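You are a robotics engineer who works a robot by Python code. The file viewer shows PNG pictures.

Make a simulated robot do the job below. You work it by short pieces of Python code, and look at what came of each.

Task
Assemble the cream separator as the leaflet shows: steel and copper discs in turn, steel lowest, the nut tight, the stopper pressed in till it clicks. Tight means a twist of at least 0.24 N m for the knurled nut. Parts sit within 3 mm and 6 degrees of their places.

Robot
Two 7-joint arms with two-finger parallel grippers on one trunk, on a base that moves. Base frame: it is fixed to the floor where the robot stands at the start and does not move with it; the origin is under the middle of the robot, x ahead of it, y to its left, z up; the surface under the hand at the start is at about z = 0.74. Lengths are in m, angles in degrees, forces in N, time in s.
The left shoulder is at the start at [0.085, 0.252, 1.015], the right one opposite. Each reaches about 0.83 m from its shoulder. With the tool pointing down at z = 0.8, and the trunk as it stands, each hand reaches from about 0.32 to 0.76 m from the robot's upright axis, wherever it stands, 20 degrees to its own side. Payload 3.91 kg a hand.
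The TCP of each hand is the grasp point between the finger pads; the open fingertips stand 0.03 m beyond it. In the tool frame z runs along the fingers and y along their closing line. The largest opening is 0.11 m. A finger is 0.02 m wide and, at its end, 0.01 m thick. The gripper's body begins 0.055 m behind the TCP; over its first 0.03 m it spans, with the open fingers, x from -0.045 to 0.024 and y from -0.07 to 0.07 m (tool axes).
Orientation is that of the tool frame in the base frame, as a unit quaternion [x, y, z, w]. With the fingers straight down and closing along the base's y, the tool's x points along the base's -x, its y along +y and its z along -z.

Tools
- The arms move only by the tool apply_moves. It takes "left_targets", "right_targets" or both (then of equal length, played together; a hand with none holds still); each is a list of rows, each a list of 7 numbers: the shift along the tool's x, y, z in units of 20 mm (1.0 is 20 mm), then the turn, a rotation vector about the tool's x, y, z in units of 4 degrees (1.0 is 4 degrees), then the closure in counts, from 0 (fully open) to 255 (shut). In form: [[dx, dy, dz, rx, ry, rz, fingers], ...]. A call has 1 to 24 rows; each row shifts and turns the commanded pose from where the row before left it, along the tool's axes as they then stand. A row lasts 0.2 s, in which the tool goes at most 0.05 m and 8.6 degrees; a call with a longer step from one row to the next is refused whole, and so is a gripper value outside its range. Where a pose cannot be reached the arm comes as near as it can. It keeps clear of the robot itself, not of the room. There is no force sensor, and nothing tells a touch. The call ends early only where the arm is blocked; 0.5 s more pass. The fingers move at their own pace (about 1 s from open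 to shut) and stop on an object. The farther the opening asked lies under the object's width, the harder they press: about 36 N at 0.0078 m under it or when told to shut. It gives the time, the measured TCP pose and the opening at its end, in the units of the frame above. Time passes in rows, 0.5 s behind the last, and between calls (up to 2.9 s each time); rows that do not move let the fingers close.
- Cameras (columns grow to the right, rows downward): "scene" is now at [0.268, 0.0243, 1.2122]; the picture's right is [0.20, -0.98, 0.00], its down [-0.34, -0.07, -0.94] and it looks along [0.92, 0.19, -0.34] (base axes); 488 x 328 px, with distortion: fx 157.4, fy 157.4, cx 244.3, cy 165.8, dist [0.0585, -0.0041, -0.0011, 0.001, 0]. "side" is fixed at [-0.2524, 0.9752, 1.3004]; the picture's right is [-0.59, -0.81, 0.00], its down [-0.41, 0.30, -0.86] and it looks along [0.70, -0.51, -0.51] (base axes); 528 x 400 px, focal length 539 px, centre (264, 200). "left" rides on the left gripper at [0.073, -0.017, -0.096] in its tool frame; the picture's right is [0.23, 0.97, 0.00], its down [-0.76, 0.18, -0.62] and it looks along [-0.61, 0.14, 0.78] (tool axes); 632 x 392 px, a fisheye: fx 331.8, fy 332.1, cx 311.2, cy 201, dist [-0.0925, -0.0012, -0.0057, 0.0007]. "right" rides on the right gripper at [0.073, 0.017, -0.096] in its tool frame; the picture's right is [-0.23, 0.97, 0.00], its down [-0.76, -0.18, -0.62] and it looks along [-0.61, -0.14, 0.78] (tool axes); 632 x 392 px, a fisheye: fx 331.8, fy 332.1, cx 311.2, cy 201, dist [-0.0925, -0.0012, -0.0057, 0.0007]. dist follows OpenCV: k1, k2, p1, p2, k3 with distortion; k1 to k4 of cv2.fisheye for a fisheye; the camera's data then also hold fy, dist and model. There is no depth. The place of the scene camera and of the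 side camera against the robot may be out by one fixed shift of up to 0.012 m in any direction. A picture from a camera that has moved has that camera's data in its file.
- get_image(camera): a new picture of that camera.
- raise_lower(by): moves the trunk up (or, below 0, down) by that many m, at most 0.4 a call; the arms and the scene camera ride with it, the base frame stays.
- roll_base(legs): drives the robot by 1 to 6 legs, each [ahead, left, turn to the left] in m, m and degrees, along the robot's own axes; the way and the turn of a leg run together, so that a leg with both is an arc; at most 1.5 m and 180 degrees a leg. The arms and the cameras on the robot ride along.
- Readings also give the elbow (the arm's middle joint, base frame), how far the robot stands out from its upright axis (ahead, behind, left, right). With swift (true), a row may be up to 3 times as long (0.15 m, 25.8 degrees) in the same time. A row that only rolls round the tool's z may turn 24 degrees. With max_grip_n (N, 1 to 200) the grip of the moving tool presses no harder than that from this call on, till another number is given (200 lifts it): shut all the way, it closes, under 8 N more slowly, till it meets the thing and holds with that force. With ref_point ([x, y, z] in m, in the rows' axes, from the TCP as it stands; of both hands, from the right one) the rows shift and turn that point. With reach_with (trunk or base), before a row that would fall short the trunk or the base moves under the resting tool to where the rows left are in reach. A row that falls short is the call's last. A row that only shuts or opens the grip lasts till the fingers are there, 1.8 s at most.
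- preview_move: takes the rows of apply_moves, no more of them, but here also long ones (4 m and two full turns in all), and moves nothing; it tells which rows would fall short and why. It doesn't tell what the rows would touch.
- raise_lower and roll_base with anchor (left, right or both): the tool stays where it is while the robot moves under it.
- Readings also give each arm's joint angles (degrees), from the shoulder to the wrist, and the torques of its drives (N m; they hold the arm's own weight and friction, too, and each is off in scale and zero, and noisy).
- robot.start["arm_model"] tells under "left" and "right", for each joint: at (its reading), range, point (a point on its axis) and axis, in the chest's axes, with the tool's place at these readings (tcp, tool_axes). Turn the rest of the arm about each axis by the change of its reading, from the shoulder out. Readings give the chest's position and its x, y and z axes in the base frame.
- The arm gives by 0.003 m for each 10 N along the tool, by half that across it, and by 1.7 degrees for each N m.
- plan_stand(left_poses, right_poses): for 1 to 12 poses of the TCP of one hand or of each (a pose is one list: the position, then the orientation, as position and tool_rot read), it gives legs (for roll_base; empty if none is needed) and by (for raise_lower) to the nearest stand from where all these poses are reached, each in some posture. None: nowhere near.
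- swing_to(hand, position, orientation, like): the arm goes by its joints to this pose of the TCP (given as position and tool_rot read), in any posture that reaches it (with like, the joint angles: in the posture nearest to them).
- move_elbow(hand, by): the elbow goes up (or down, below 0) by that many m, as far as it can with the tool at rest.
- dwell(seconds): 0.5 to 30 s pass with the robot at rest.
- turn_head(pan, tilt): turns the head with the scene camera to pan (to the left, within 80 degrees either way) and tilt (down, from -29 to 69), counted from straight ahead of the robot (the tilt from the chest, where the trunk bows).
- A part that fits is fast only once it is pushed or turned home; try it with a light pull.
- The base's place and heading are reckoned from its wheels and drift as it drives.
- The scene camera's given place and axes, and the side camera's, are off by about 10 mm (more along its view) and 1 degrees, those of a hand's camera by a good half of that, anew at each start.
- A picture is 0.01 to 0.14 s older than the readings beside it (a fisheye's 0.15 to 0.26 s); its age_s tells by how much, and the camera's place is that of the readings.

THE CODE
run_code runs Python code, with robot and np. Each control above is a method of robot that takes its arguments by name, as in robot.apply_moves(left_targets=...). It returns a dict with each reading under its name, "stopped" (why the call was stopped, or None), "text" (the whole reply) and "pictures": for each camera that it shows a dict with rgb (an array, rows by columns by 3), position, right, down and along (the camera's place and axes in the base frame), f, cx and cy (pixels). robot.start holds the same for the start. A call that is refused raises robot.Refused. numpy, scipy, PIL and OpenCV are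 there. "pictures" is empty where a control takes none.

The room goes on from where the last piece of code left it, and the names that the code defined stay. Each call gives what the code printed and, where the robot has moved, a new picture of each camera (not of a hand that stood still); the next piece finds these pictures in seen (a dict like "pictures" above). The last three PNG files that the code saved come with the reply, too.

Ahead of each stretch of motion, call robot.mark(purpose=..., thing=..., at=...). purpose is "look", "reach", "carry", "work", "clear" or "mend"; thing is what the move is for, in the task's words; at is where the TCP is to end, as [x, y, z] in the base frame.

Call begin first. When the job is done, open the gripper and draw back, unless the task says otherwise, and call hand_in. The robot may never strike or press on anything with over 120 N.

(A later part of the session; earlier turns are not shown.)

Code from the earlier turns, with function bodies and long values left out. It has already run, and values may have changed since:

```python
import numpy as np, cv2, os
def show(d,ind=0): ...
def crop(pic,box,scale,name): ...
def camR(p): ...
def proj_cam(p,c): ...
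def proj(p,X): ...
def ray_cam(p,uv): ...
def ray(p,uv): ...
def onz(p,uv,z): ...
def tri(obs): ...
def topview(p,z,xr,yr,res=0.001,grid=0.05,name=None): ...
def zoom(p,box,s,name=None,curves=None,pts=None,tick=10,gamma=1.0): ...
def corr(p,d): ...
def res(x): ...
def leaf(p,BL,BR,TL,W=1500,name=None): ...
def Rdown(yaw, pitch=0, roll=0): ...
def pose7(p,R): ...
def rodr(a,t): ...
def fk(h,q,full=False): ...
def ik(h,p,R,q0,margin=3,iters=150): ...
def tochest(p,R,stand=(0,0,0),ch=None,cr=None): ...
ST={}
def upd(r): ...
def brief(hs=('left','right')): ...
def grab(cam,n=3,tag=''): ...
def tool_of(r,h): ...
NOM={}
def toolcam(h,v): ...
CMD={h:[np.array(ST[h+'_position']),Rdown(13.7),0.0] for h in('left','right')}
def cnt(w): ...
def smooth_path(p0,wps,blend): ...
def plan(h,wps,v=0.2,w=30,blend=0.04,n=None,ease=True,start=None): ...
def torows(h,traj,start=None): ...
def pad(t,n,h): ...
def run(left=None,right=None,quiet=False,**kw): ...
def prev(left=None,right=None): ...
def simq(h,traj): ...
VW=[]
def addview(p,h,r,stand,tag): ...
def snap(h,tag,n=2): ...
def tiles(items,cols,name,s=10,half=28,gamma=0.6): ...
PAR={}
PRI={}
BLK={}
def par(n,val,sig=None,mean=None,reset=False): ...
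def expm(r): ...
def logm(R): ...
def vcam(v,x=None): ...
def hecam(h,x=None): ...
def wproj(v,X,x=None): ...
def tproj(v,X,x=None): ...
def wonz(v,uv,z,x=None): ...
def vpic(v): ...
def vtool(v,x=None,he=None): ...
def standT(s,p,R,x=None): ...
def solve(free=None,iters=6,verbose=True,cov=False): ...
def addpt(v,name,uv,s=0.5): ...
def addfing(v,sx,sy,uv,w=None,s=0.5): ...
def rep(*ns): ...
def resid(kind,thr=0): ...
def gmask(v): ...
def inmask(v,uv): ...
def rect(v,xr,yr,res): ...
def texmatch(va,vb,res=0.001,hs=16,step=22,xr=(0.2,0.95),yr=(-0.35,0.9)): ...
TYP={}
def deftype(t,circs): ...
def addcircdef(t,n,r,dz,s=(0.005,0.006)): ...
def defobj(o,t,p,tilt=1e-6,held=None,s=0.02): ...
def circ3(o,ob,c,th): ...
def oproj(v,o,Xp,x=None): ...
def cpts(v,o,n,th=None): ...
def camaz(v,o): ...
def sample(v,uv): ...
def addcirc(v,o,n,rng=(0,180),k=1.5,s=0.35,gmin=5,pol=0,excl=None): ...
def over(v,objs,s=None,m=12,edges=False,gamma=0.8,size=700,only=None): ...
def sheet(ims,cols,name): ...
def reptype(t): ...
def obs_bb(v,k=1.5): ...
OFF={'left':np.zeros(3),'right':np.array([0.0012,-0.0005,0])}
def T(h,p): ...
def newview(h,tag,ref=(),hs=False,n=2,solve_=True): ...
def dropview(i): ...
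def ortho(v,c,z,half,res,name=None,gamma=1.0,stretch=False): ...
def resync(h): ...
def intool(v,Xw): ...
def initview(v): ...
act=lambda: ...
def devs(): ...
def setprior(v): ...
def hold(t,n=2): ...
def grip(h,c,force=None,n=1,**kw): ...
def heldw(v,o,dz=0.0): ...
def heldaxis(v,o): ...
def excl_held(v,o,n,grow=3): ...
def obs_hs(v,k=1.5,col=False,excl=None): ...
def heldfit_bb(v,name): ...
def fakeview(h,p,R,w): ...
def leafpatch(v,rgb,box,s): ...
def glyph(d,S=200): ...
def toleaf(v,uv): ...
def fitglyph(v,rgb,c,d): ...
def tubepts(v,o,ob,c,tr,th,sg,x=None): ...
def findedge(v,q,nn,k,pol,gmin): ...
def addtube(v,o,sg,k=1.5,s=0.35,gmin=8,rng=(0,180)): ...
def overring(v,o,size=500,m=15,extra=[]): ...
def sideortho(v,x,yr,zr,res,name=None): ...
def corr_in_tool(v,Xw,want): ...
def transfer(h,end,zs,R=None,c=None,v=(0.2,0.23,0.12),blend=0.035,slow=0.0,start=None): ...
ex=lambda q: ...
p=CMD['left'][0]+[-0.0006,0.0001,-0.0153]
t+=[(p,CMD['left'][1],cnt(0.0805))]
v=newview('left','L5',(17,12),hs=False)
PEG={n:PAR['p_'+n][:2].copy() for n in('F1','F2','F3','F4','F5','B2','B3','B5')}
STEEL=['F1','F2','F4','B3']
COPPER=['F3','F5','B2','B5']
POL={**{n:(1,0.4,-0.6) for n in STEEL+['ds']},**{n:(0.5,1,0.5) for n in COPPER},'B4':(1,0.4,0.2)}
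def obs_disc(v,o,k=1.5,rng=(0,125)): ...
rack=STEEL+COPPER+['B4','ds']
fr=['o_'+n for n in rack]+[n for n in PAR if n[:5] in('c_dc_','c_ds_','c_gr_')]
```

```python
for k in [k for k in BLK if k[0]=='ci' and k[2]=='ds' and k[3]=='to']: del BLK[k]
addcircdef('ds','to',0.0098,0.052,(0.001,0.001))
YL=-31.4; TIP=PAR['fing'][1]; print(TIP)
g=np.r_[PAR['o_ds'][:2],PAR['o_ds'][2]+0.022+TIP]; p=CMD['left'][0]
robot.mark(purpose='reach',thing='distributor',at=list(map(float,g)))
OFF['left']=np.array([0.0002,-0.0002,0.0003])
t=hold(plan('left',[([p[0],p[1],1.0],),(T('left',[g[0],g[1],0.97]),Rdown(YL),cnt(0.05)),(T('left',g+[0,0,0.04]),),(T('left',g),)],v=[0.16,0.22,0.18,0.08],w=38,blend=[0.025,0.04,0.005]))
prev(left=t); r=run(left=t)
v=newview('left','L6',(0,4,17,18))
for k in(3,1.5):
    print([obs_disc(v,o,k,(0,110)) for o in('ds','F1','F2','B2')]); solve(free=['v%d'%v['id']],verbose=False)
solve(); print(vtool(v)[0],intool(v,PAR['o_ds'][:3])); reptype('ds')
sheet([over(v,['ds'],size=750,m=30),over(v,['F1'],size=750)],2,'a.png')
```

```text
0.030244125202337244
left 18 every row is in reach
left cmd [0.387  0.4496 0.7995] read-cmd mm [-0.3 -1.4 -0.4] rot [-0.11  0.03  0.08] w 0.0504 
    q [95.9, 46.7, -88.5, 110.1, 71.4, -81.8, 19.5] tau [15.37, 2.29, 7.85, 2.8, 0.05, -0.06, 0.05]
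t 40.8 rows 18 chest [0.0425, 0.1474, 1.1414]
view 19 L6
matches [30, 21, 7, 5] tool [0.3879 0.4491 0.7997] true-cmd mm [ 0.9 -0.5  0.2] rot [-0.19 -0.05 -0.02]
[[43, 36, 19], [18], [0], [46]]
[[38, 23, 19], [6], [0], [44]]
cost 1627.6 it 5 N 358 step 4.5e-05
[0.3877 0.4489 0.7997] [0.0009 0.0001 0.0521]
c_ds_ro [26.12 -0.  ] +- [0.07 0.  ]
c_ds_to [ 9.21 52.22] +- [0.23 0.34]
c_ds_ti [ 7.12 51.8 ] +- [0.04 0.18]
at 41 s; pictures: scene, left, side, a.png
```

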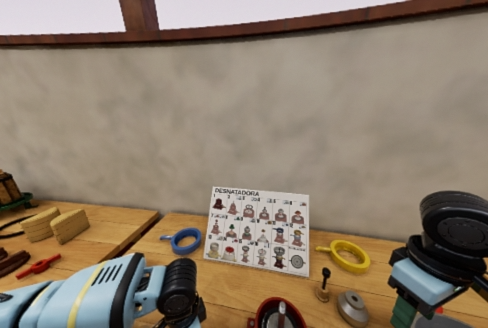

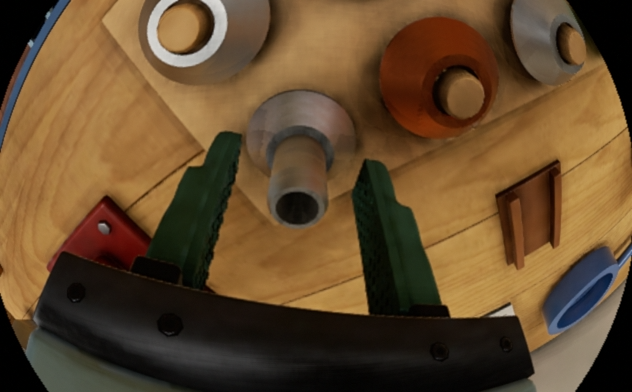

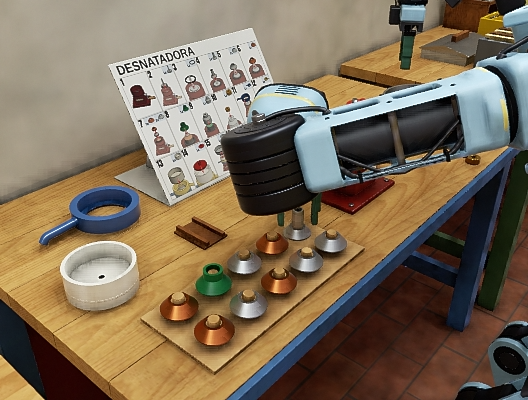

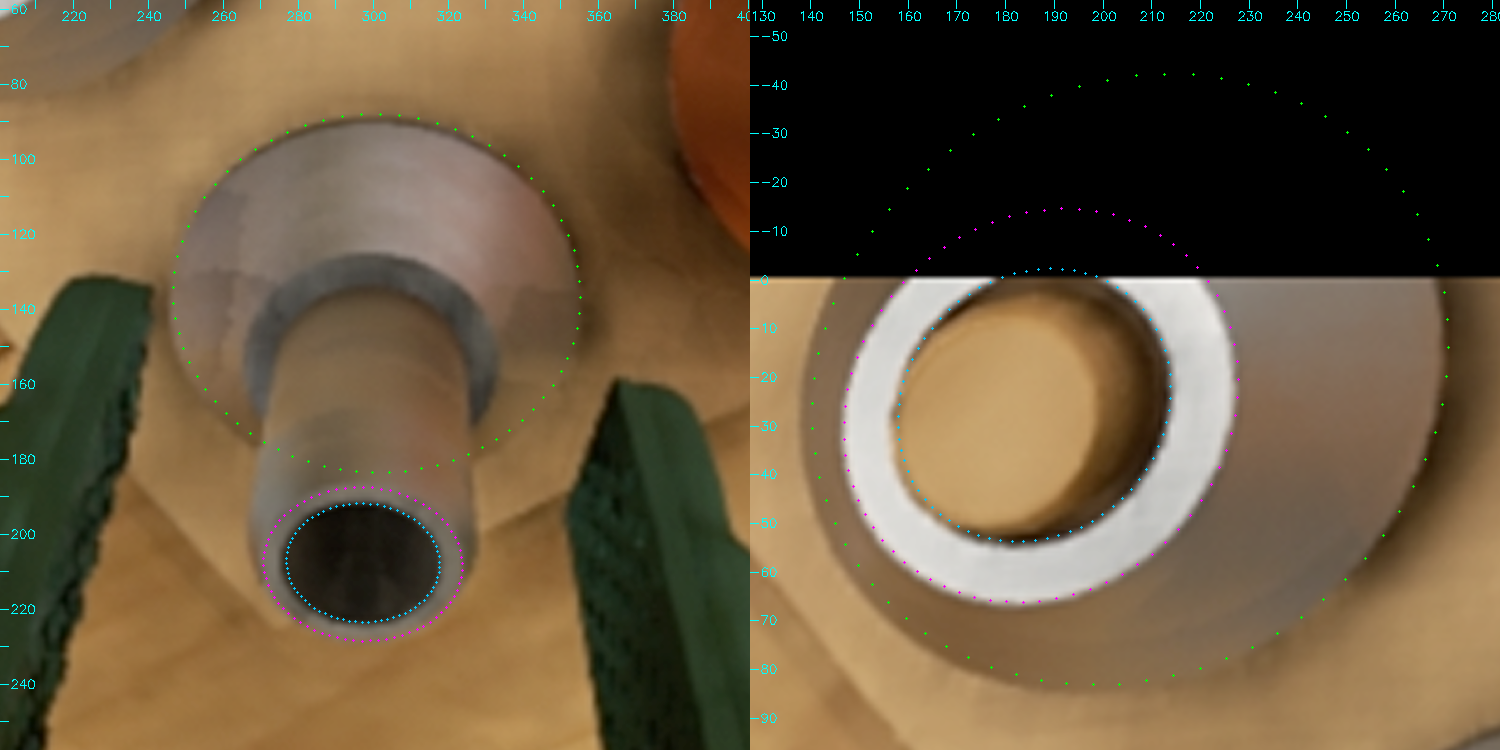

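```python
for h in NOM: PRI['he_'+h]=(np.r_[0,0,PAR['he_'+h][2],0,0,0],np.array([0.004,0.004,0.0001,0.008,0.008,0.008]))
vg=VW[19]; hz=intool(vg,PAR['o_ds'][:3])
robot.mark(purpose='carry',thing='distributor',at=[0.4677,0.248,0.924])
r=grip('left',255,15)
def over_axis(h,held_xyz,z,R=None):
    R=CMD[h][1] if R is None else R; o=R.apply([held_xyz[0],held_xyz[1],0]); return np.r_[PAR['o_hs'][:2]-o[:2],z]
if 0.017<ST['left_grip_width']<0.024:
    t=hold(transfer('left',T('left',over_axis('left',[hz[0],0],1.006)),1.025,v=(0.22,0.2,0.06),blend=0.03))
    r=run(left=t)
    v=newview('left','L7',(0,4,11,17),hs=False)
    defobj('dsh','ds',[hz[0],0,hz[2]],tilt=0.01,held='left',s=0.003); PRI['o_dsh'][1][2]=0.0004
    sheet([over(v,['dsh','hs','bbs'],size=900,m=20,only=('ro','ri','ti','top'))],1,'a.png')
```

```text
left cmd [0.387  0.4496 0.7995] read-cmd mm [-0.3 -1.4 -0.3] rot [-0.11  0.03  0.08] w 0.0213 
    q [95.9, 46.7, -88.5, 110.1, 71.4, -81.8, 19.5] tau [15.54, 1.9, 7.93, 2.17, 0.1, -0.05, -0.04]
t 42.8 rows 1 chest [0.0425, 0.1474, 1.1414]
left cmd [0.4681 0.2478 1.0057] read-cmd mm [-0.9 -0.1 -0.3] rot [-0.11  0.03  0.08] w 0.0213 
    q [118.0, 11.3, -80.4, 90.0, 90.8, -99.6, 33.8] tau [19.16, 0.32, 8.78, 0.29, 0.08, -0.09, -0.05]
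t 45.9 rows 15 chest [0.0424, 0.1473, 1.1419]
view 20 L7
matches [75, 81, 59, 27] tool [0.4687 0.2487 1.005 ] true-cmd mm [ 0.6  0.8 -0.7] rot [-0.26 -0.13  0.03]
at 46 s; pictures: scene, left, side, a.png
```

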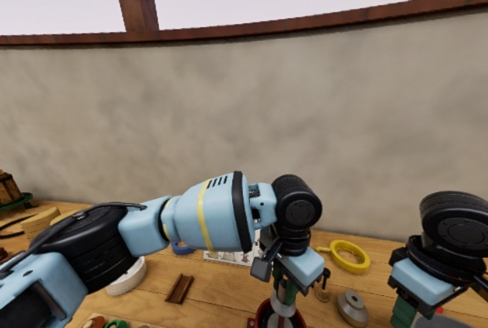

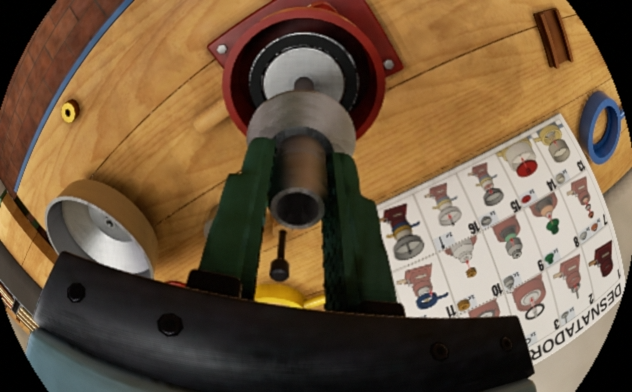

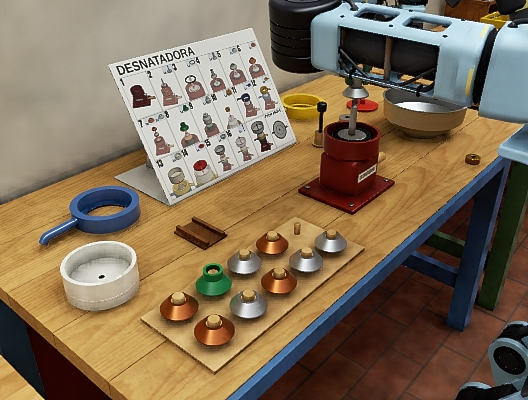

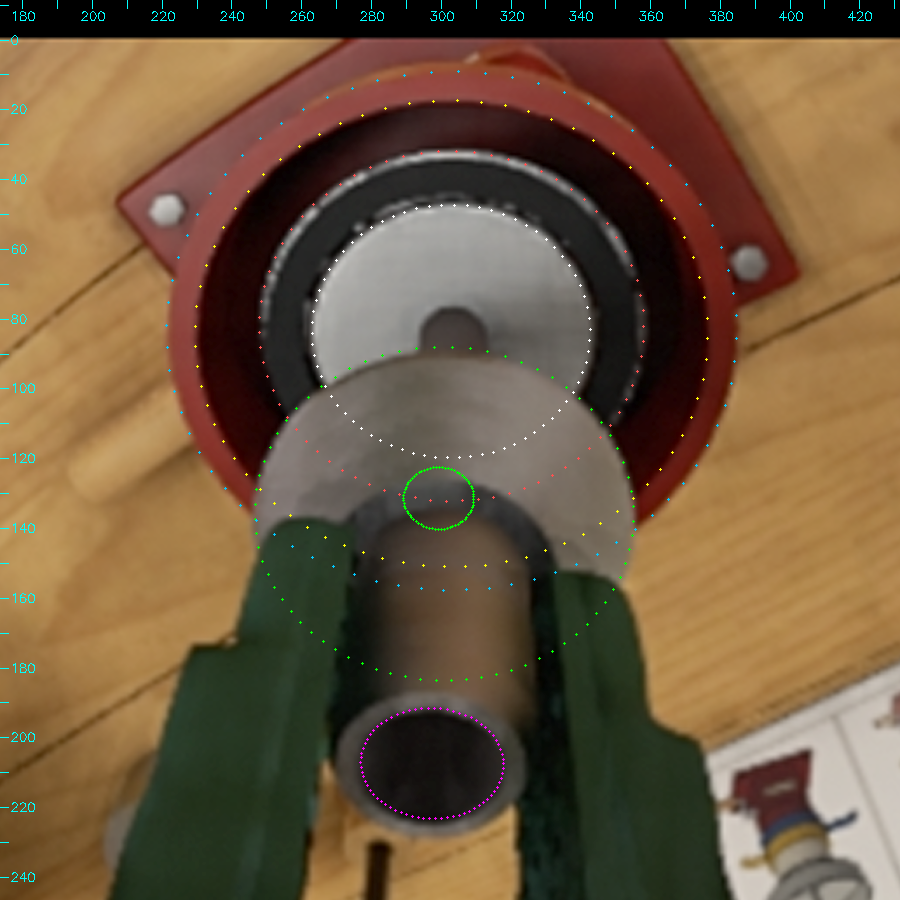

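```python
v=VW[20]; addpt(v,'p_boltFR',(221.4,48.6)); addpt(v,'p_boltBL',(388.2,64))
def hs_view(v,excl=None,ks=(2.5,1.3)):
    for k in ks: m=obs_hs(v,k,excl=excl); solve(free=['v%d'%v['id']],verbose=False)
    return m
print(hs_view(v,excl_held(v,'dsh','ro',4)))
deftype('ds2',dict(ro=(0.0258,0),ti=(0.0076,0.052))); PRI['c_ds2_ti']=(np.array([0.0076,0.0518]),np.array([0.001,0.0003])); TYP['dsh']='ds2'
for k in(2.5,1.3):
    print(addcirc(v,'dsh','ro',(0,100),k,gmin=4),addcirc(v,'dsh','ti',(0,180),k,pol=1)); solve(free=['o_dsh','c_ds2_ro','c_ds2_ti'],verbose=False)
solve(); rep('o_dsh','c_ds2_ro','c_ds2_ti','o_hs','he_left'); print(intool(VW[19],PAR['o_ds'][:3]))
print('bottom',(heldw(v,'dsh')-PAR['o_hs'][:3])*1000,'top',(heldw(v,'dsh',0.052)-PAR['o_hs'][:3])*1000,heldaxis(v,'dsh'),np.degrees(logm(vtool(v)[1]@CMD['left'][1].as_matrix().T)))
sheet([over(v,['dsh'],size=700,m=10)],1,'a.png')
leaf(vpic(v),PAR['p_lfBL'],PAR['p_lfBR'],PAR['p_lfTL'],name='b.png')
```

```text
[37, 84]
55 32
52 33
cost 1726.0 it 4 N 373 step 9e-06
o_dsh [-0.03  0.17 52.16 -3.49 -5.92] +- [0.35 0.15 0.39 1.97 5.46]
c_ds2_ro [26.41  0.  ] +- [0.12 0.  ]
c_ds2_ti [ 7.44 51.72] +- [0.07 0.26]
o_hs [467.51 248.03 874.35  -0.     0.  ] +- [0.32 0.25 0.3  0.   0.  ]
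he_left [ 0.04  4.38  7.25 -3.31  7.49 -3.23] +- [0.25 0.17 0.09 0.6  0.68 0.97]
[0.0009 0.0001 0.0521]
bottom [ 1.2368  0.2211 78.5123] top [  0.7564   0.4337 130.5096] [-0.0092  0.0041  0.9999] [-0.2287 -0.1356  0.0385]
at 46 s; pictures: a.png, b.png
```

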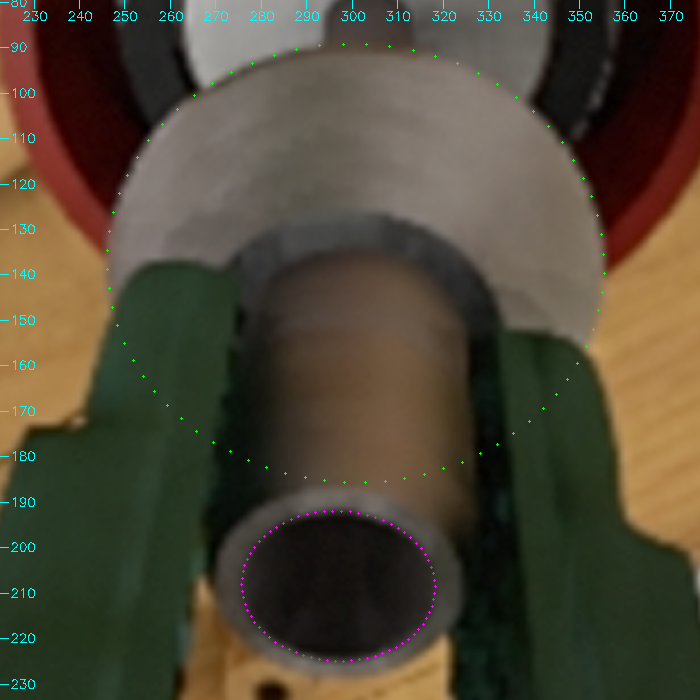

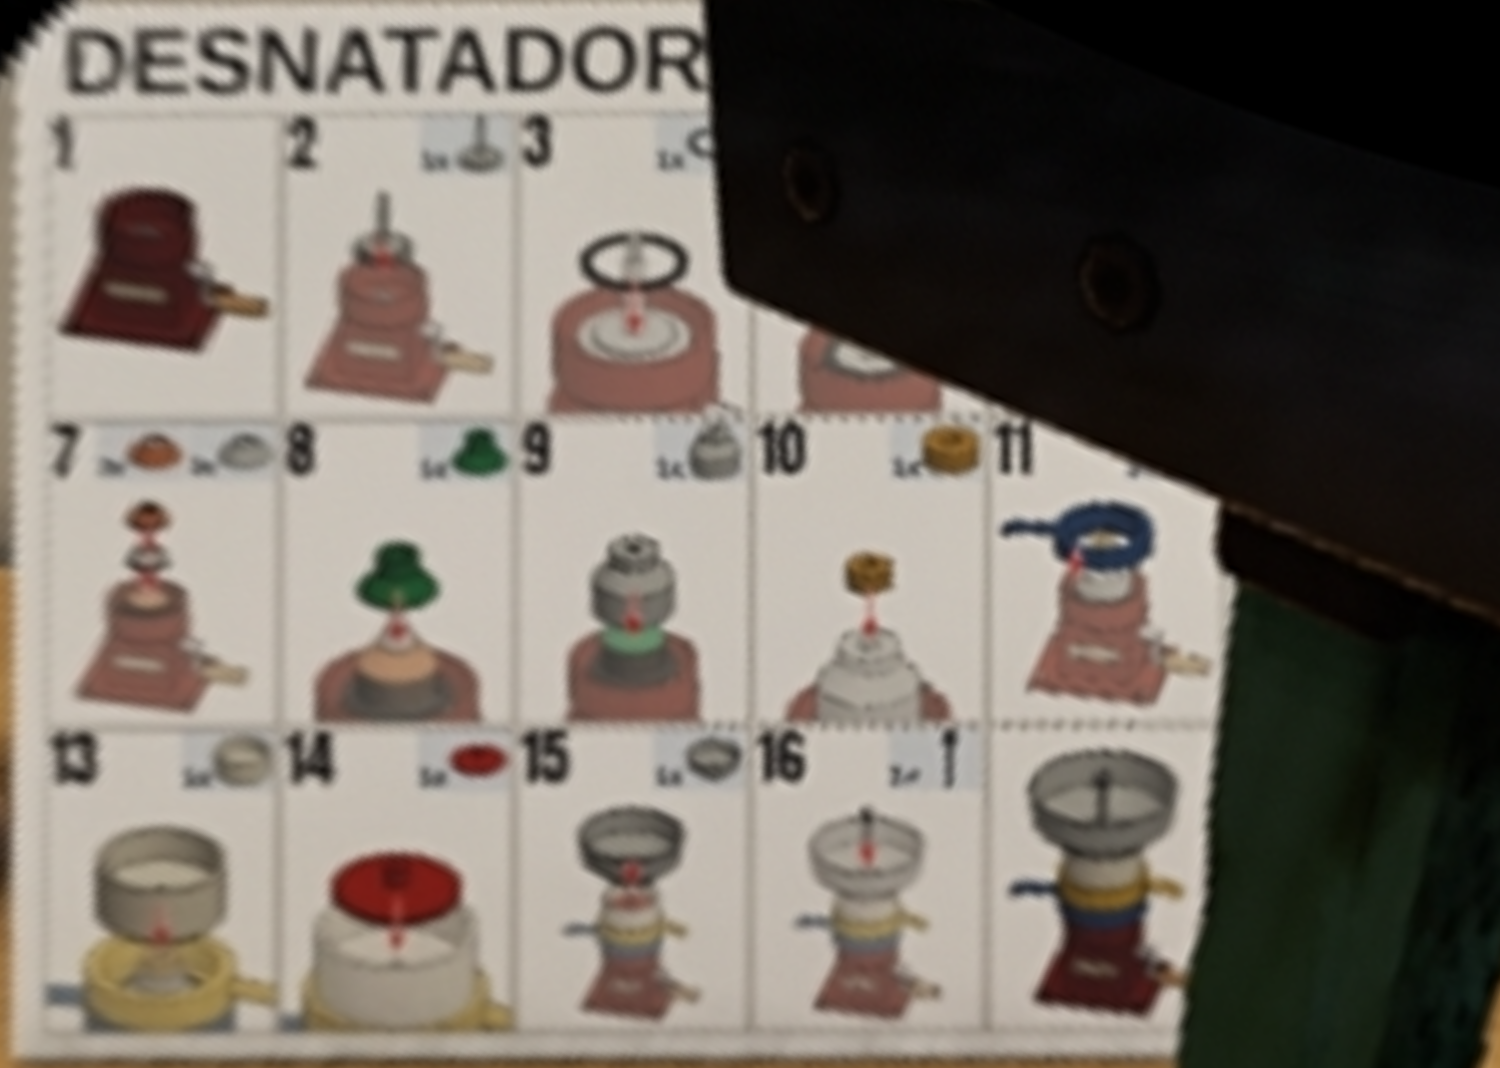

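```python
p0=CMD['left'][0]+[-0.00085,-0.0004,0]
r=run(left=plan('left',[(p0+[0,0,-0.004],),(p0+[0,0,-0.047],)],v=[0.02,0.045],blend=0.001))
dz=ST['left_position'][2]-CMD['left'][0][2]
if dz<0.0025:
    r=run(left=hold(plan('left',[(p0+[0,0,-0.074],),(p0+[0,0,-0.082],)],v=[0.06,0.025],blend=0.001)))
v=newview('left','L8',(11,17,20),hs=False)
print(hs_view(v,excl_held(v,'dsh','ro',4)),'true-cmd',(vtool(v)[0]-v['cmd'])*1000,'ro-hs',(heldw(v,'dsh')-PAR['o_hs'][:3])*1000,'bbs-hs',(PAR['o_bbs']-PAR['o_hs'])*1000)
sheet([over(v,['dsh','hs','bbs'],size=900,m=20,only=('ro','ri','ti','top'))],1,'a.png')
```

```text
left cmd [0.4673 0.2474 0.9587] read-cmd mm [-0.4  1.4  1.5] rot [-0.11  0.03  0.08] w 0.0213 
    q [114.3, 11.9, -83.9, 91.2, 87.4, -95.4, 33.9] tau [18.66, 0.0, 8.27, 0.94, 0.08, 0.05, 0.0]
t 47.7 rows 7 chest [0.0411, 0.1476, 1.1418]
left cmd [0.4673 0.2474 0.9237] read-cmd mm [ 0.   0.1 -0.6] rot [-0.11  0.03  0.08] w 0.0213 
    q [111.0, 12.0, -85.8, 91.0, 84.1, -92.8, 33.6] tau [19.5, -0.6, 8.68, 1.0, 0.1, -0.1, 0.0]
t 49.1 rows 7 chest [0.0411, 0.1476, 1.1418]
view 21 L8
matches [60, 27, 121] tool [0.4679 0.2474 0.9227] true-cmd mm [ 0.6 -0.  -1. ] rot [-0.21 -0.13  0.04]
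[47, 88] true-cmd [ 0.5372  0.0239 -0.983 ] ro-hs [ 0.5598 -0.6245 -3.7902] bbs-hs [-0.0309  0.0355 -8.1237  0.     -0.    ]
at 49 s; pictures: scene, left, side, a.png
```

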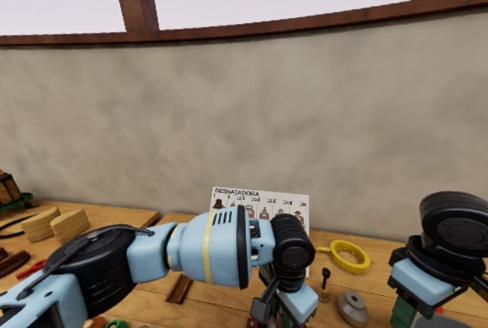

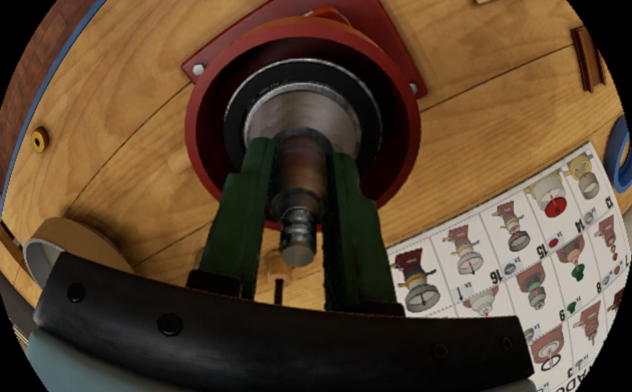

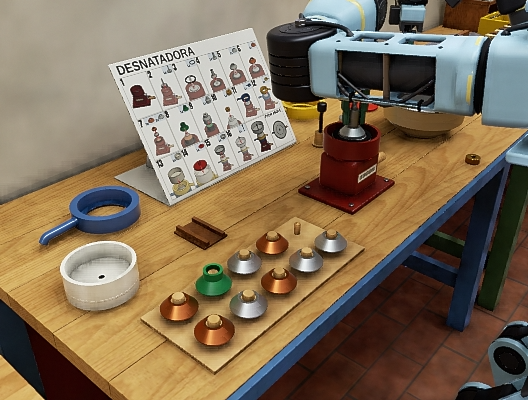

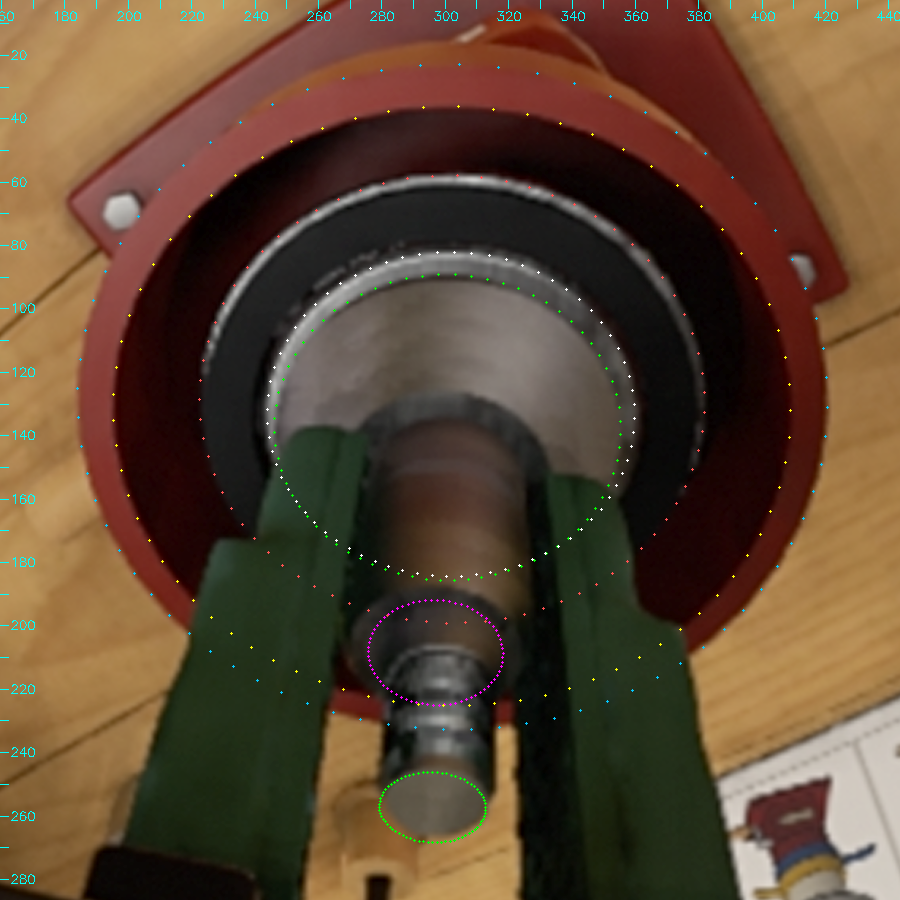

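```python
p=CMD['left'][0]+[-0.0002,0.0003,-0.0015]
t=[(p,CMD['left'][1],255.)]*2+[(p,CMD['left'][1],cnt(0.074))]
r=run(left=hold(t,2))
v=newview('left','L9',(21,20),hs=False)
defobj('dss','ds2',PAR['o_hs'][:3]+[0,0,-0.005],s=0.003)
print(hs_view(v,excl=lambda q:(abs(q[:,0]-298)<32)&(q[:,1]>150)),(vtool(v)[0]-v['cmd'])*1000)
for k in(2.5,1.3): print(addcirc(v,'dss','ro',(0,125),k,gmin=3)); solve(free=['o_dss'],verbose=False)
print((PAR['o_dss']-PAR['o_hs'])*1000)
vr=grab('right',2); vr2=dict(VW[15]); vr2['rgb']=vr['rgb']
sheet([over(v,['dss','bbs'],size=750,m=20),over(vr2,['dss','bbs'],size=750,m=10)],2,'a.png')
```

```text
left cmd [0.4671 0.2477 0.9222] read-cmd mm [ 0.6  0.7 -0.8] rot [-0.14 -0.08  0.08] w 0.0744 
    q [110.9, 12.2, -85.9, 91.2, 83.9, -92.7, 33.6] tau [18.8, -1.06, 8.63, 1.09, 0.07, -0.06, -0.02]
t 50.6 rows 5 chest [0.041, 0.1476, 1.1418]
view 22 L9
matches [106, 96] tool [0.4676 0.2481 0.9213] true-cmd mm [ 0.5  0.3 -0.9] rot [-0.22 -0.18  0.03]
[44, 81] [ 0.4733  0.3627 -0.8511]
71
66
[ 0.4213  0.2947 -5.4283  0.     -0.    ]
at 51 s; pictures: scene, left, side, a.png
```

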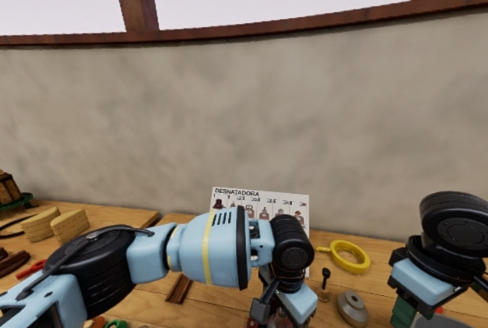

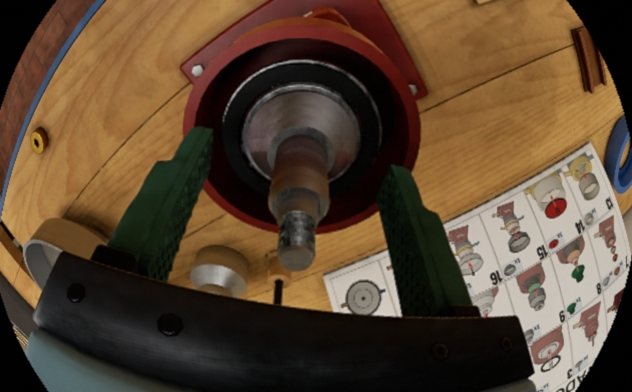

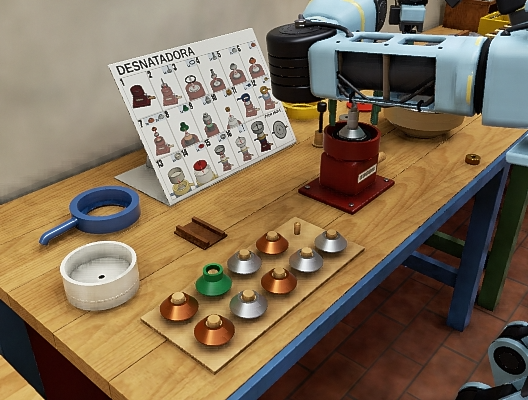

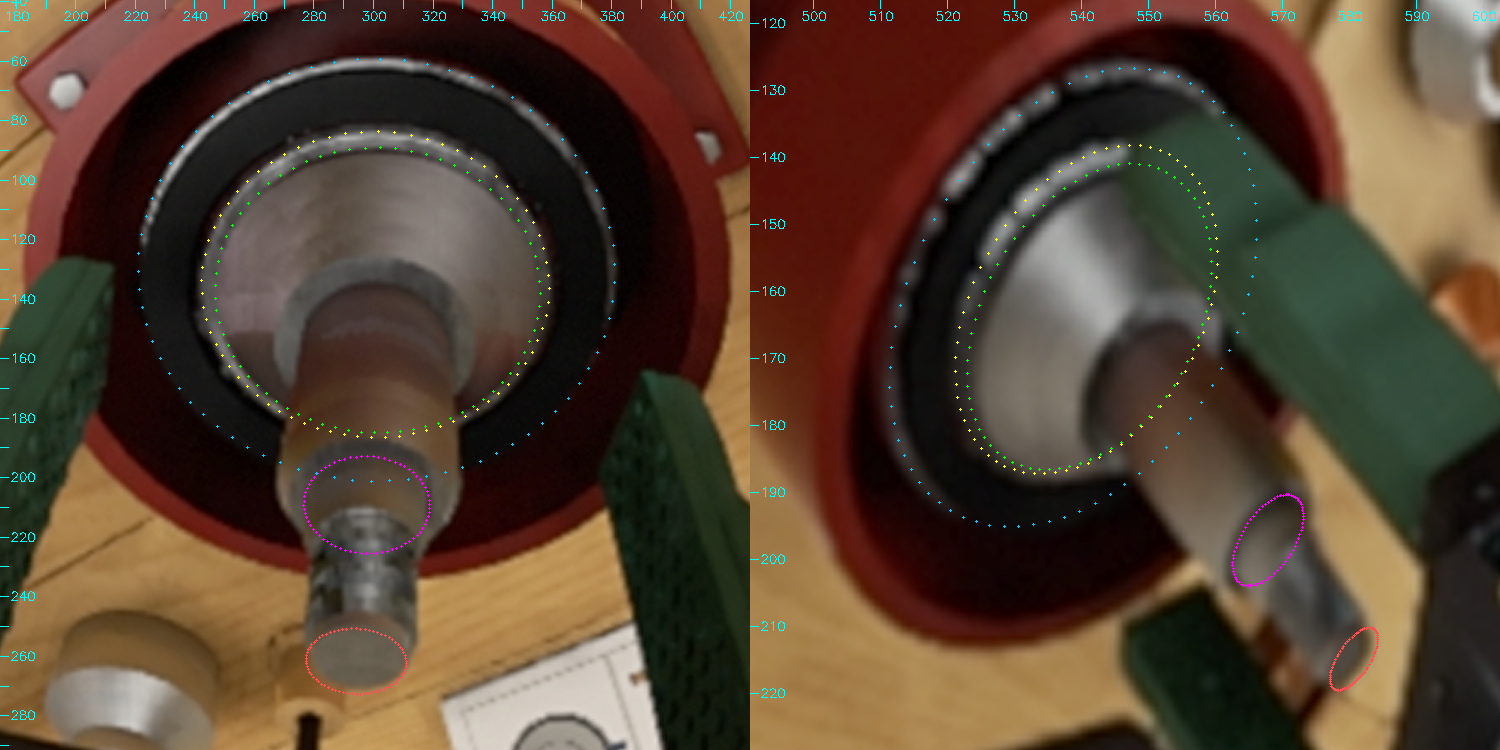

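```python
TIP=PAR['fing'][1]; DZ=TIP-0.003
def prevq(left=None,right=None):
    for h,t in(('left',left),('right',right)):
        if t is None: continue
        if len(t)>24: t=[t[int(round(i))] for i in np.linspace(0,len(t)-1,24)]
        s=robot.preview_move(**{h+'_targets':torows(h,t)})['text']
        if 'every row is in reach' not in s: raise RuntimeError(s)
def reach_disc(o,name,dz=None,w=0.074):
    dz=DZ if dz is None else dz
    g=PAR['o_'+o][:3]+[0,0,dz]; p=CMD['left'][0]
    robot.mark(purpose='reach',thing=name,at=list(map(float,g)))
    t=hold(plan('left',[([p[0],p[1],1.0],),(T('left',[g[0],g[1],0.93]),Rdown(YL),cnt(w)),(T('left',g+[0,0,0.04]),),(T('left',g),)],v=[0.17,0.23,0.18,0.08],w=38,blend=[0.02,0.04,0.005]))
    prevq(left=t); r=run(left=t)
    if r['stopped']: raise RuntimeError('stopped')
    v=newview('left','G'+o,(0,3,19))
    for k in(3,1.5):
        m=[obs_disc(v,n,k,(0,100) if n!=o else (0,130)) for n in LEFT_ON_RACK]; solve(free=['v%d'%v['id']],verbose=False)
    if o in STEEL: addcirc(v,o,'to',(0,100),2,pol=-1)
    solve(free=['v%d'%v['id'],'o_'+o],verbose=False)
    print(m,'tool',vtool(v)[0],'true-cmd',(vtool(v)[0]-v['cmd'])*1000,'part in tool',intool(v,PAR['o_'+o][:3])*1000)
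    return v
LEFT_ON_RACK=STEEL+COPPER+['B4']
OFF['left']=np.array([0.0006,-0.0004,0.0002])
vg=reach_disc('F1','first steel disc')
sheet([over(vg,['F1'],size=900,m=45)],1,'a.png')
```

```text
left cmd [0.3136 0.4317 0.786 ] read-cmd mm [ 1.2 -0.1 -0.4] rot [-0.14 -0.08  0.08] w 0.0744 
    q [93.9, 52.1, -93.3, 124.5, 65.6, -80.4, 29.8] tau [12.97, 2.85, 7.27, 3.19, 0.06, -0.08, 0.0]
t 53.9 rows 16 chest [0.0427, 0.1481, 1.1392]
view 23 GF1
matches [3, 13, 11] tool [0.3149 0.4316 0.786 ] true-cmd mm [ 1.2 -0.2  0. ] rot [-0.19 -0.15 -0.02]
[[14], [8], [0], [14], [0], [0], [13], [0], [0, 0]] tool [0.3154 0.4309 0.7857] true-cmd [ 1.728  -0.8199 -0.3322] part in tool [ 1.2451 -0.1563 26.7985]
at 54 s; pictures: scene, left, side, a.png
```

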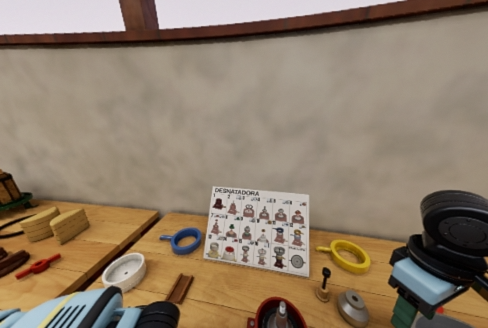

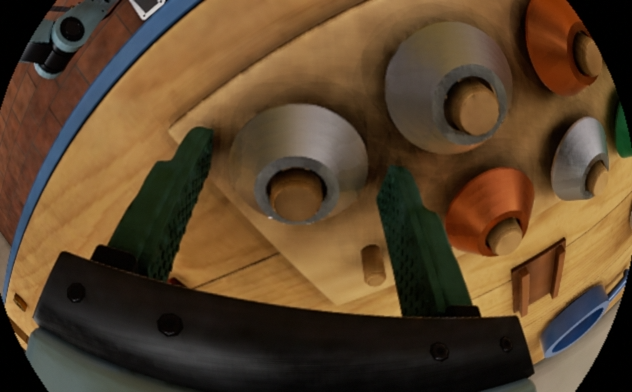

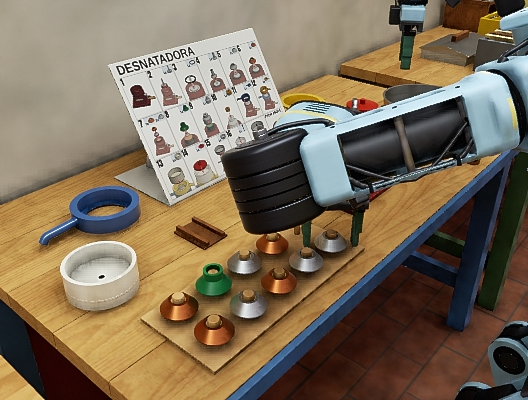

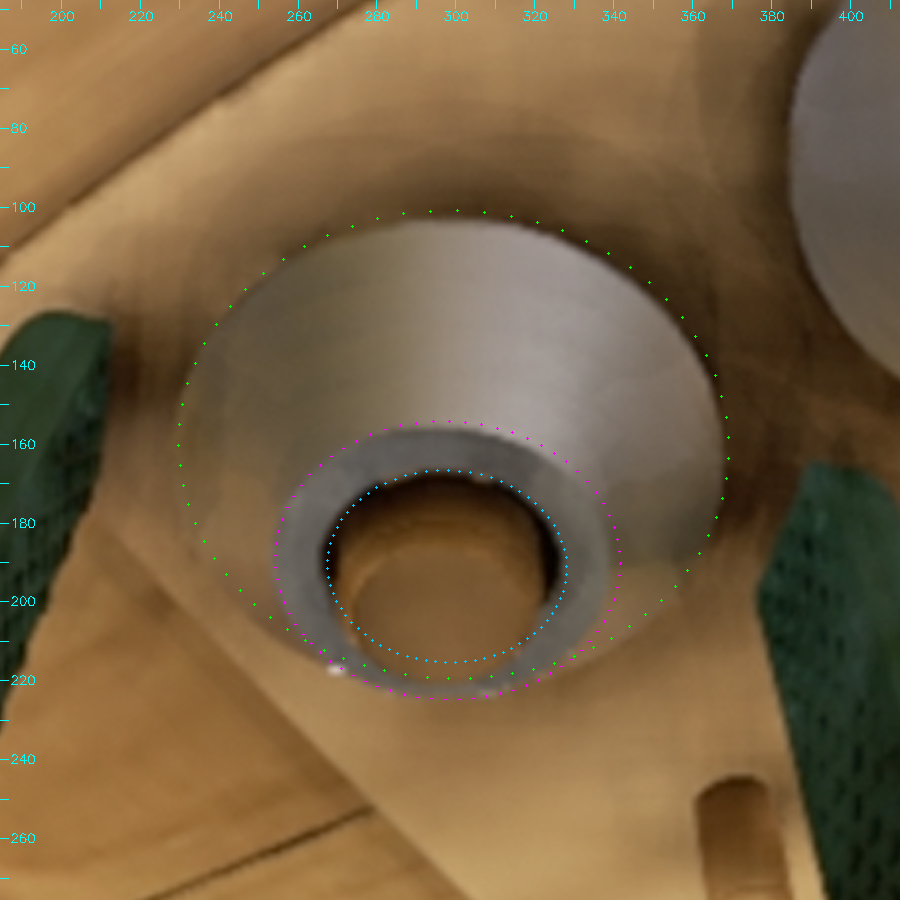

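```python
def obs_disc(v,o,k=1.5,rng=(0,110),top=True):
    n=[addcirc(v,o,'ro',rng,k,gmin=3)]
    if top and o in STEEL: n+=[addcirc(v,o,'to',(0,100),k,gmin=3)]
    return n
for k in [k for k in BLK if k[0]=='ci' and k[2] in STEEL+COPPER+['B4']]:
    if k[1] in(0,3,4,11,17,18):
        ns,f,rob=BLK[k]; b='bias%d'%k[1]; par(b,0.,1.0)
        BLK[k]=(ns+[b],lambda x,ob,c,bb,f=f:f(x,ob,c)*0.6+bb[0],rob)
fr=['o_'+n for n in STEEL+COPPER+['B4']]+[n for n in PAR if n[:5] in('c_dc_','c_gr_') or n[:4]=='bias']+['v23','v19']
for k in(3,2,1.3):
    print([obs_disc(VW[23],o,k) for o in('F1','F2','B2','F3','B3')],[obs_disc(VW[19],o,k,(0,180) if o=='B2' else (90,180) if o=='F1' else (0,100),False) for o in('F1','B2','B3')],addcirc(VW[19],'F1','to',(0,180),k,pol=-1),addcirc(VW[19],'F1','ti',(0,180),k,pol=1),addcirc(VW[23],'F1','ti',(0,90),k,pol=1))
    solve(free=fr,verbose=False)
solve(); reptype('dc'); rep('o_F1','o_F2'); print(intool(vg,PAR['o_F1'][:3])*1000,(vtool(vg)[0]-vg['cmd'])*1000)
sheet([over(VW[23],[o],size=500,m=8) for o in('F1','F2','B2')]+[over(VW[19],[o],size=500,m=8) for o in('F1','B2','B3')],3,'a.png')
```

```text
[[69, 46], [71, 45], [38], [34], [43, 21]] [[45], [120], [29]] 59 48 29
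[[69, 44], [73, 43], [38], [35], [44, 18]] [[44], [119], [30]] 59 49 28
[[67, 44], [72, 41], [32], [35], [44, 17]] [[43], [119], [29]] 59 49 28
cost 1878.0 it 5 N 401 step 0.001718
c_dc_ro [29.27  0.  ] +- [0.04 0.  ]
c_dc_to [16.04 16.45] +- [0.03 0.09]
c_dc_ti [11.46 16.43] +- [0.03 0.11]
o_F1 [314.22 431.21 760.15  -0.    -0.  ] +- [0.32 0.29 0.33 0.   0.  ]
o_F2 [296.9  501.94 759.99   0.    -0.  ] +- [0.35 0.33 0.38 0.   0.  ]
[ 0.0716 -0.512  26.5054] [ 0.8707 -0.0007  0.6507]
at 54 s; pictures: a.png
```

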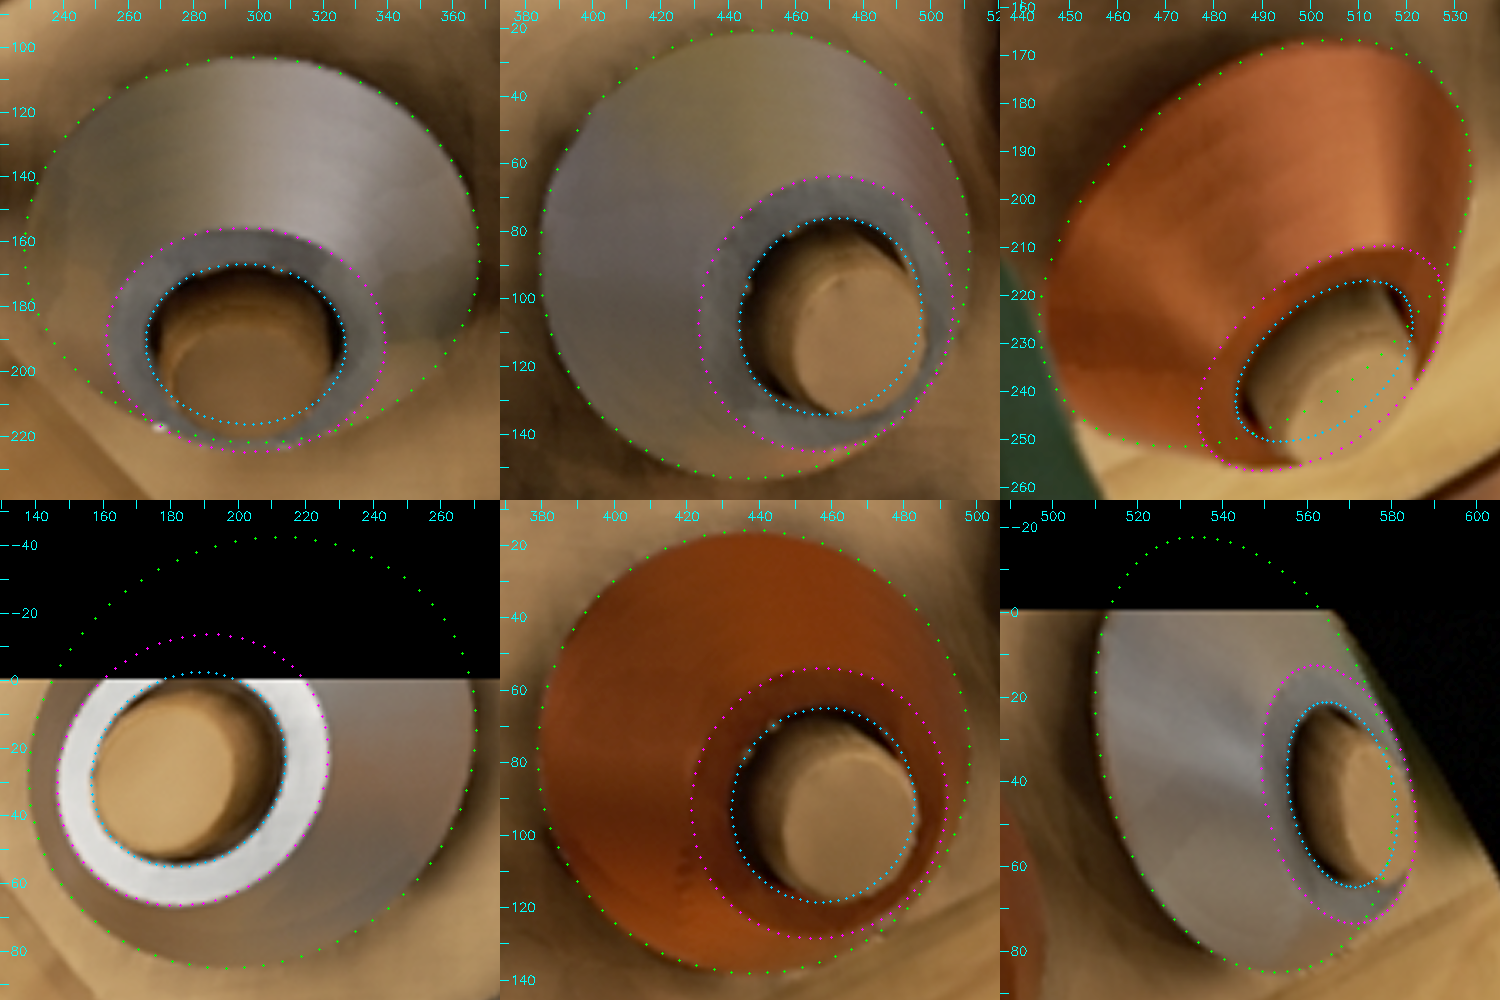

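```python
hz=intool(vg,PAR['o_F1'][:3])
robot.mark(purpose='carry',thing='first steel disc',at=[0.4677,0.248,0.90])
r=grip('left',255,10)
def fit_held_disc(v,name,hz,typ='dc',steel=True):
    defobj(name,typ,[hz[0],0,hz[2]],tilt=0.03,held='left',s=0.003); PRI['o_'+name][1][2]=0.0005
    for k in(3,2,1.3):
        m=[addcirc(v,name,'ro',(0,110),k,gmin=3),addcirc(v,name,'to',(0,100),k,gmin=2.5),addcirc(v,name,'ti',(0,180),k,gmin=3)]; solve(free=['o_'+name],verbose=False)
    print(m,'held',PAR['o_'+name][:3]*1000,'tilt deg',np.degrees(PAR['o_'+name][3:]))
if 0.052<ST['left_grip_width']<0.062:
    r=run(left=hold(plan('left',[(CMD['left'][0]+[0,0,0.04],)],v=0.08)))
    v=snap('left','H1'); fit_held_disc(v,'h1',hz); sheet([over(v,['h1'],size=800,m=35)],1,'a.png')
```

```text
left cmd [0.3136 0.4317 0.786 ] read-cmd mm [ 1.2 -0.  -0.4] rot [-0.14 -0.08  0.08] w 0.0576 
    q [93.9, 52.1, -93.3, 124.5, 65.6, -80.4, 29.8] tau [12.88, 2.29, 7.07, 2.86, 0.02, -0.02, -0.03]
t 55.5 rows 1 chest [0.0427, 0.1481, 1.1392]
left cmd [0.3136 0.4317 0.826 ] read-cmd mm [ 0.2 -0.1 -0.6] rot [-0.14 -0.08  0.08] w 0.0576 
    q [97.3, 53.3, -90.1, 128.0, 70.5, -84.5, 30.6] tau [12.94, 1.9, 7.19, 2.2, 0.12, -0.03, -0.04]
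t 56.8 rows 6 chest [0.0428, 0.1481, 1.1392]
view 24 H1
[48, 43, 54] held [-0.2802  0.0031 26.5638] tilt deg [-0.0073 -0.3988]
at 57 s; pictures: scene, left, side, a.png
```

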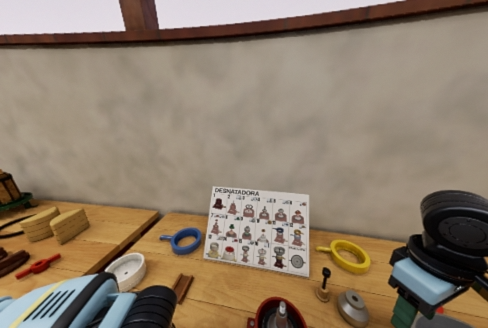

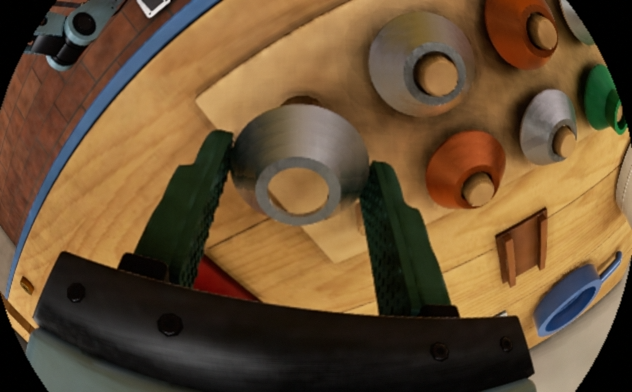

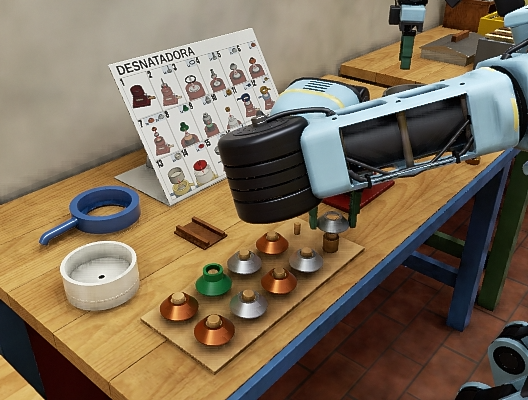

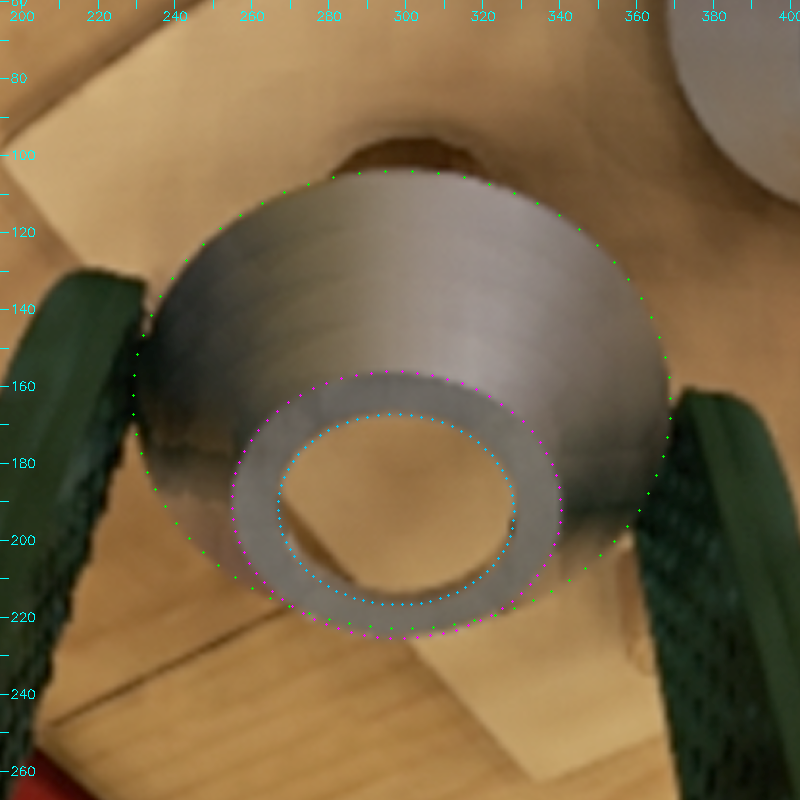

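```python
OFFH=np.array([0.00055,0.00035,-0.00085])
def carry_disc(hz,name,zs=1.01):
    end=over_axis('left',[hz[0],0],0.954+hz[2])-OFFH
    t=hold(transfer('left',end,zs,v=(0.2,0.22,0.08),blend=0.035)); prevq(left=t); r=run(left=t)
    if r['stopped']: raise RuntimeError('stopped')
    v=newview('left','C'+name,(4,20,22),n=3); return v
def measure_over(v,name,hz,typ='dc'):
    fit_held_disc(v,name,hz,typ); m=hs_view(v,excl_held(v,name,'ro',4))
    e=heldw(v,name,0.016)-PAR['o_hs'][:3]; print(m,'true-cmd',(vtool(v)[0]-v['cmd'])*1000,'hole-hs',e*1000,'rim z',heldw(v,name)[2]); return e
hz1=PAR['o_h1'][:3].copy()
v=carry_disc(hz1,'F1'); e=measure_over(v,'h1b',hz1)
sheet([over(v,['h1b','hs','dss'],size=900,m=15,only=('ro','ri','ti','to'))],1,'a.png')
```

```text
left cmd [0.4666 0.2478 0.9814] read-cmd mm [-0.   1.5 -0. ] rot [-0.14 -0.08  0.08] w 0.0576 
    q [117.2, 12.0, -83.6, 91.3, 90.2, -96.2, 34.2] tau [18.45, -0.63, 8.41, -0.22, -0.04, 0.04, -0.1]
t 60.0 rows 15 chest [0.0415, 0.1482, 1.142]
view 25 CF1
matches [74, 120, 102] tool [0.4663 0.2477 0.9811] true-cmd mm [-0.3 -0.1 -0.3] rot [-0.15 -0.15 -0.  ]
[44, 38, 55] held [-0.0747 -0.0581 26.4087] tilt deg [0.1555 0.0369]
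[33, 78] true-cmd [-0.4683 -0.1213 -0.3176] hole-hs [-1.1593 -0.4102 96.3267] rim z 0.9546880060331071
at 60 s; pictures: scene, left, side, a.png
```

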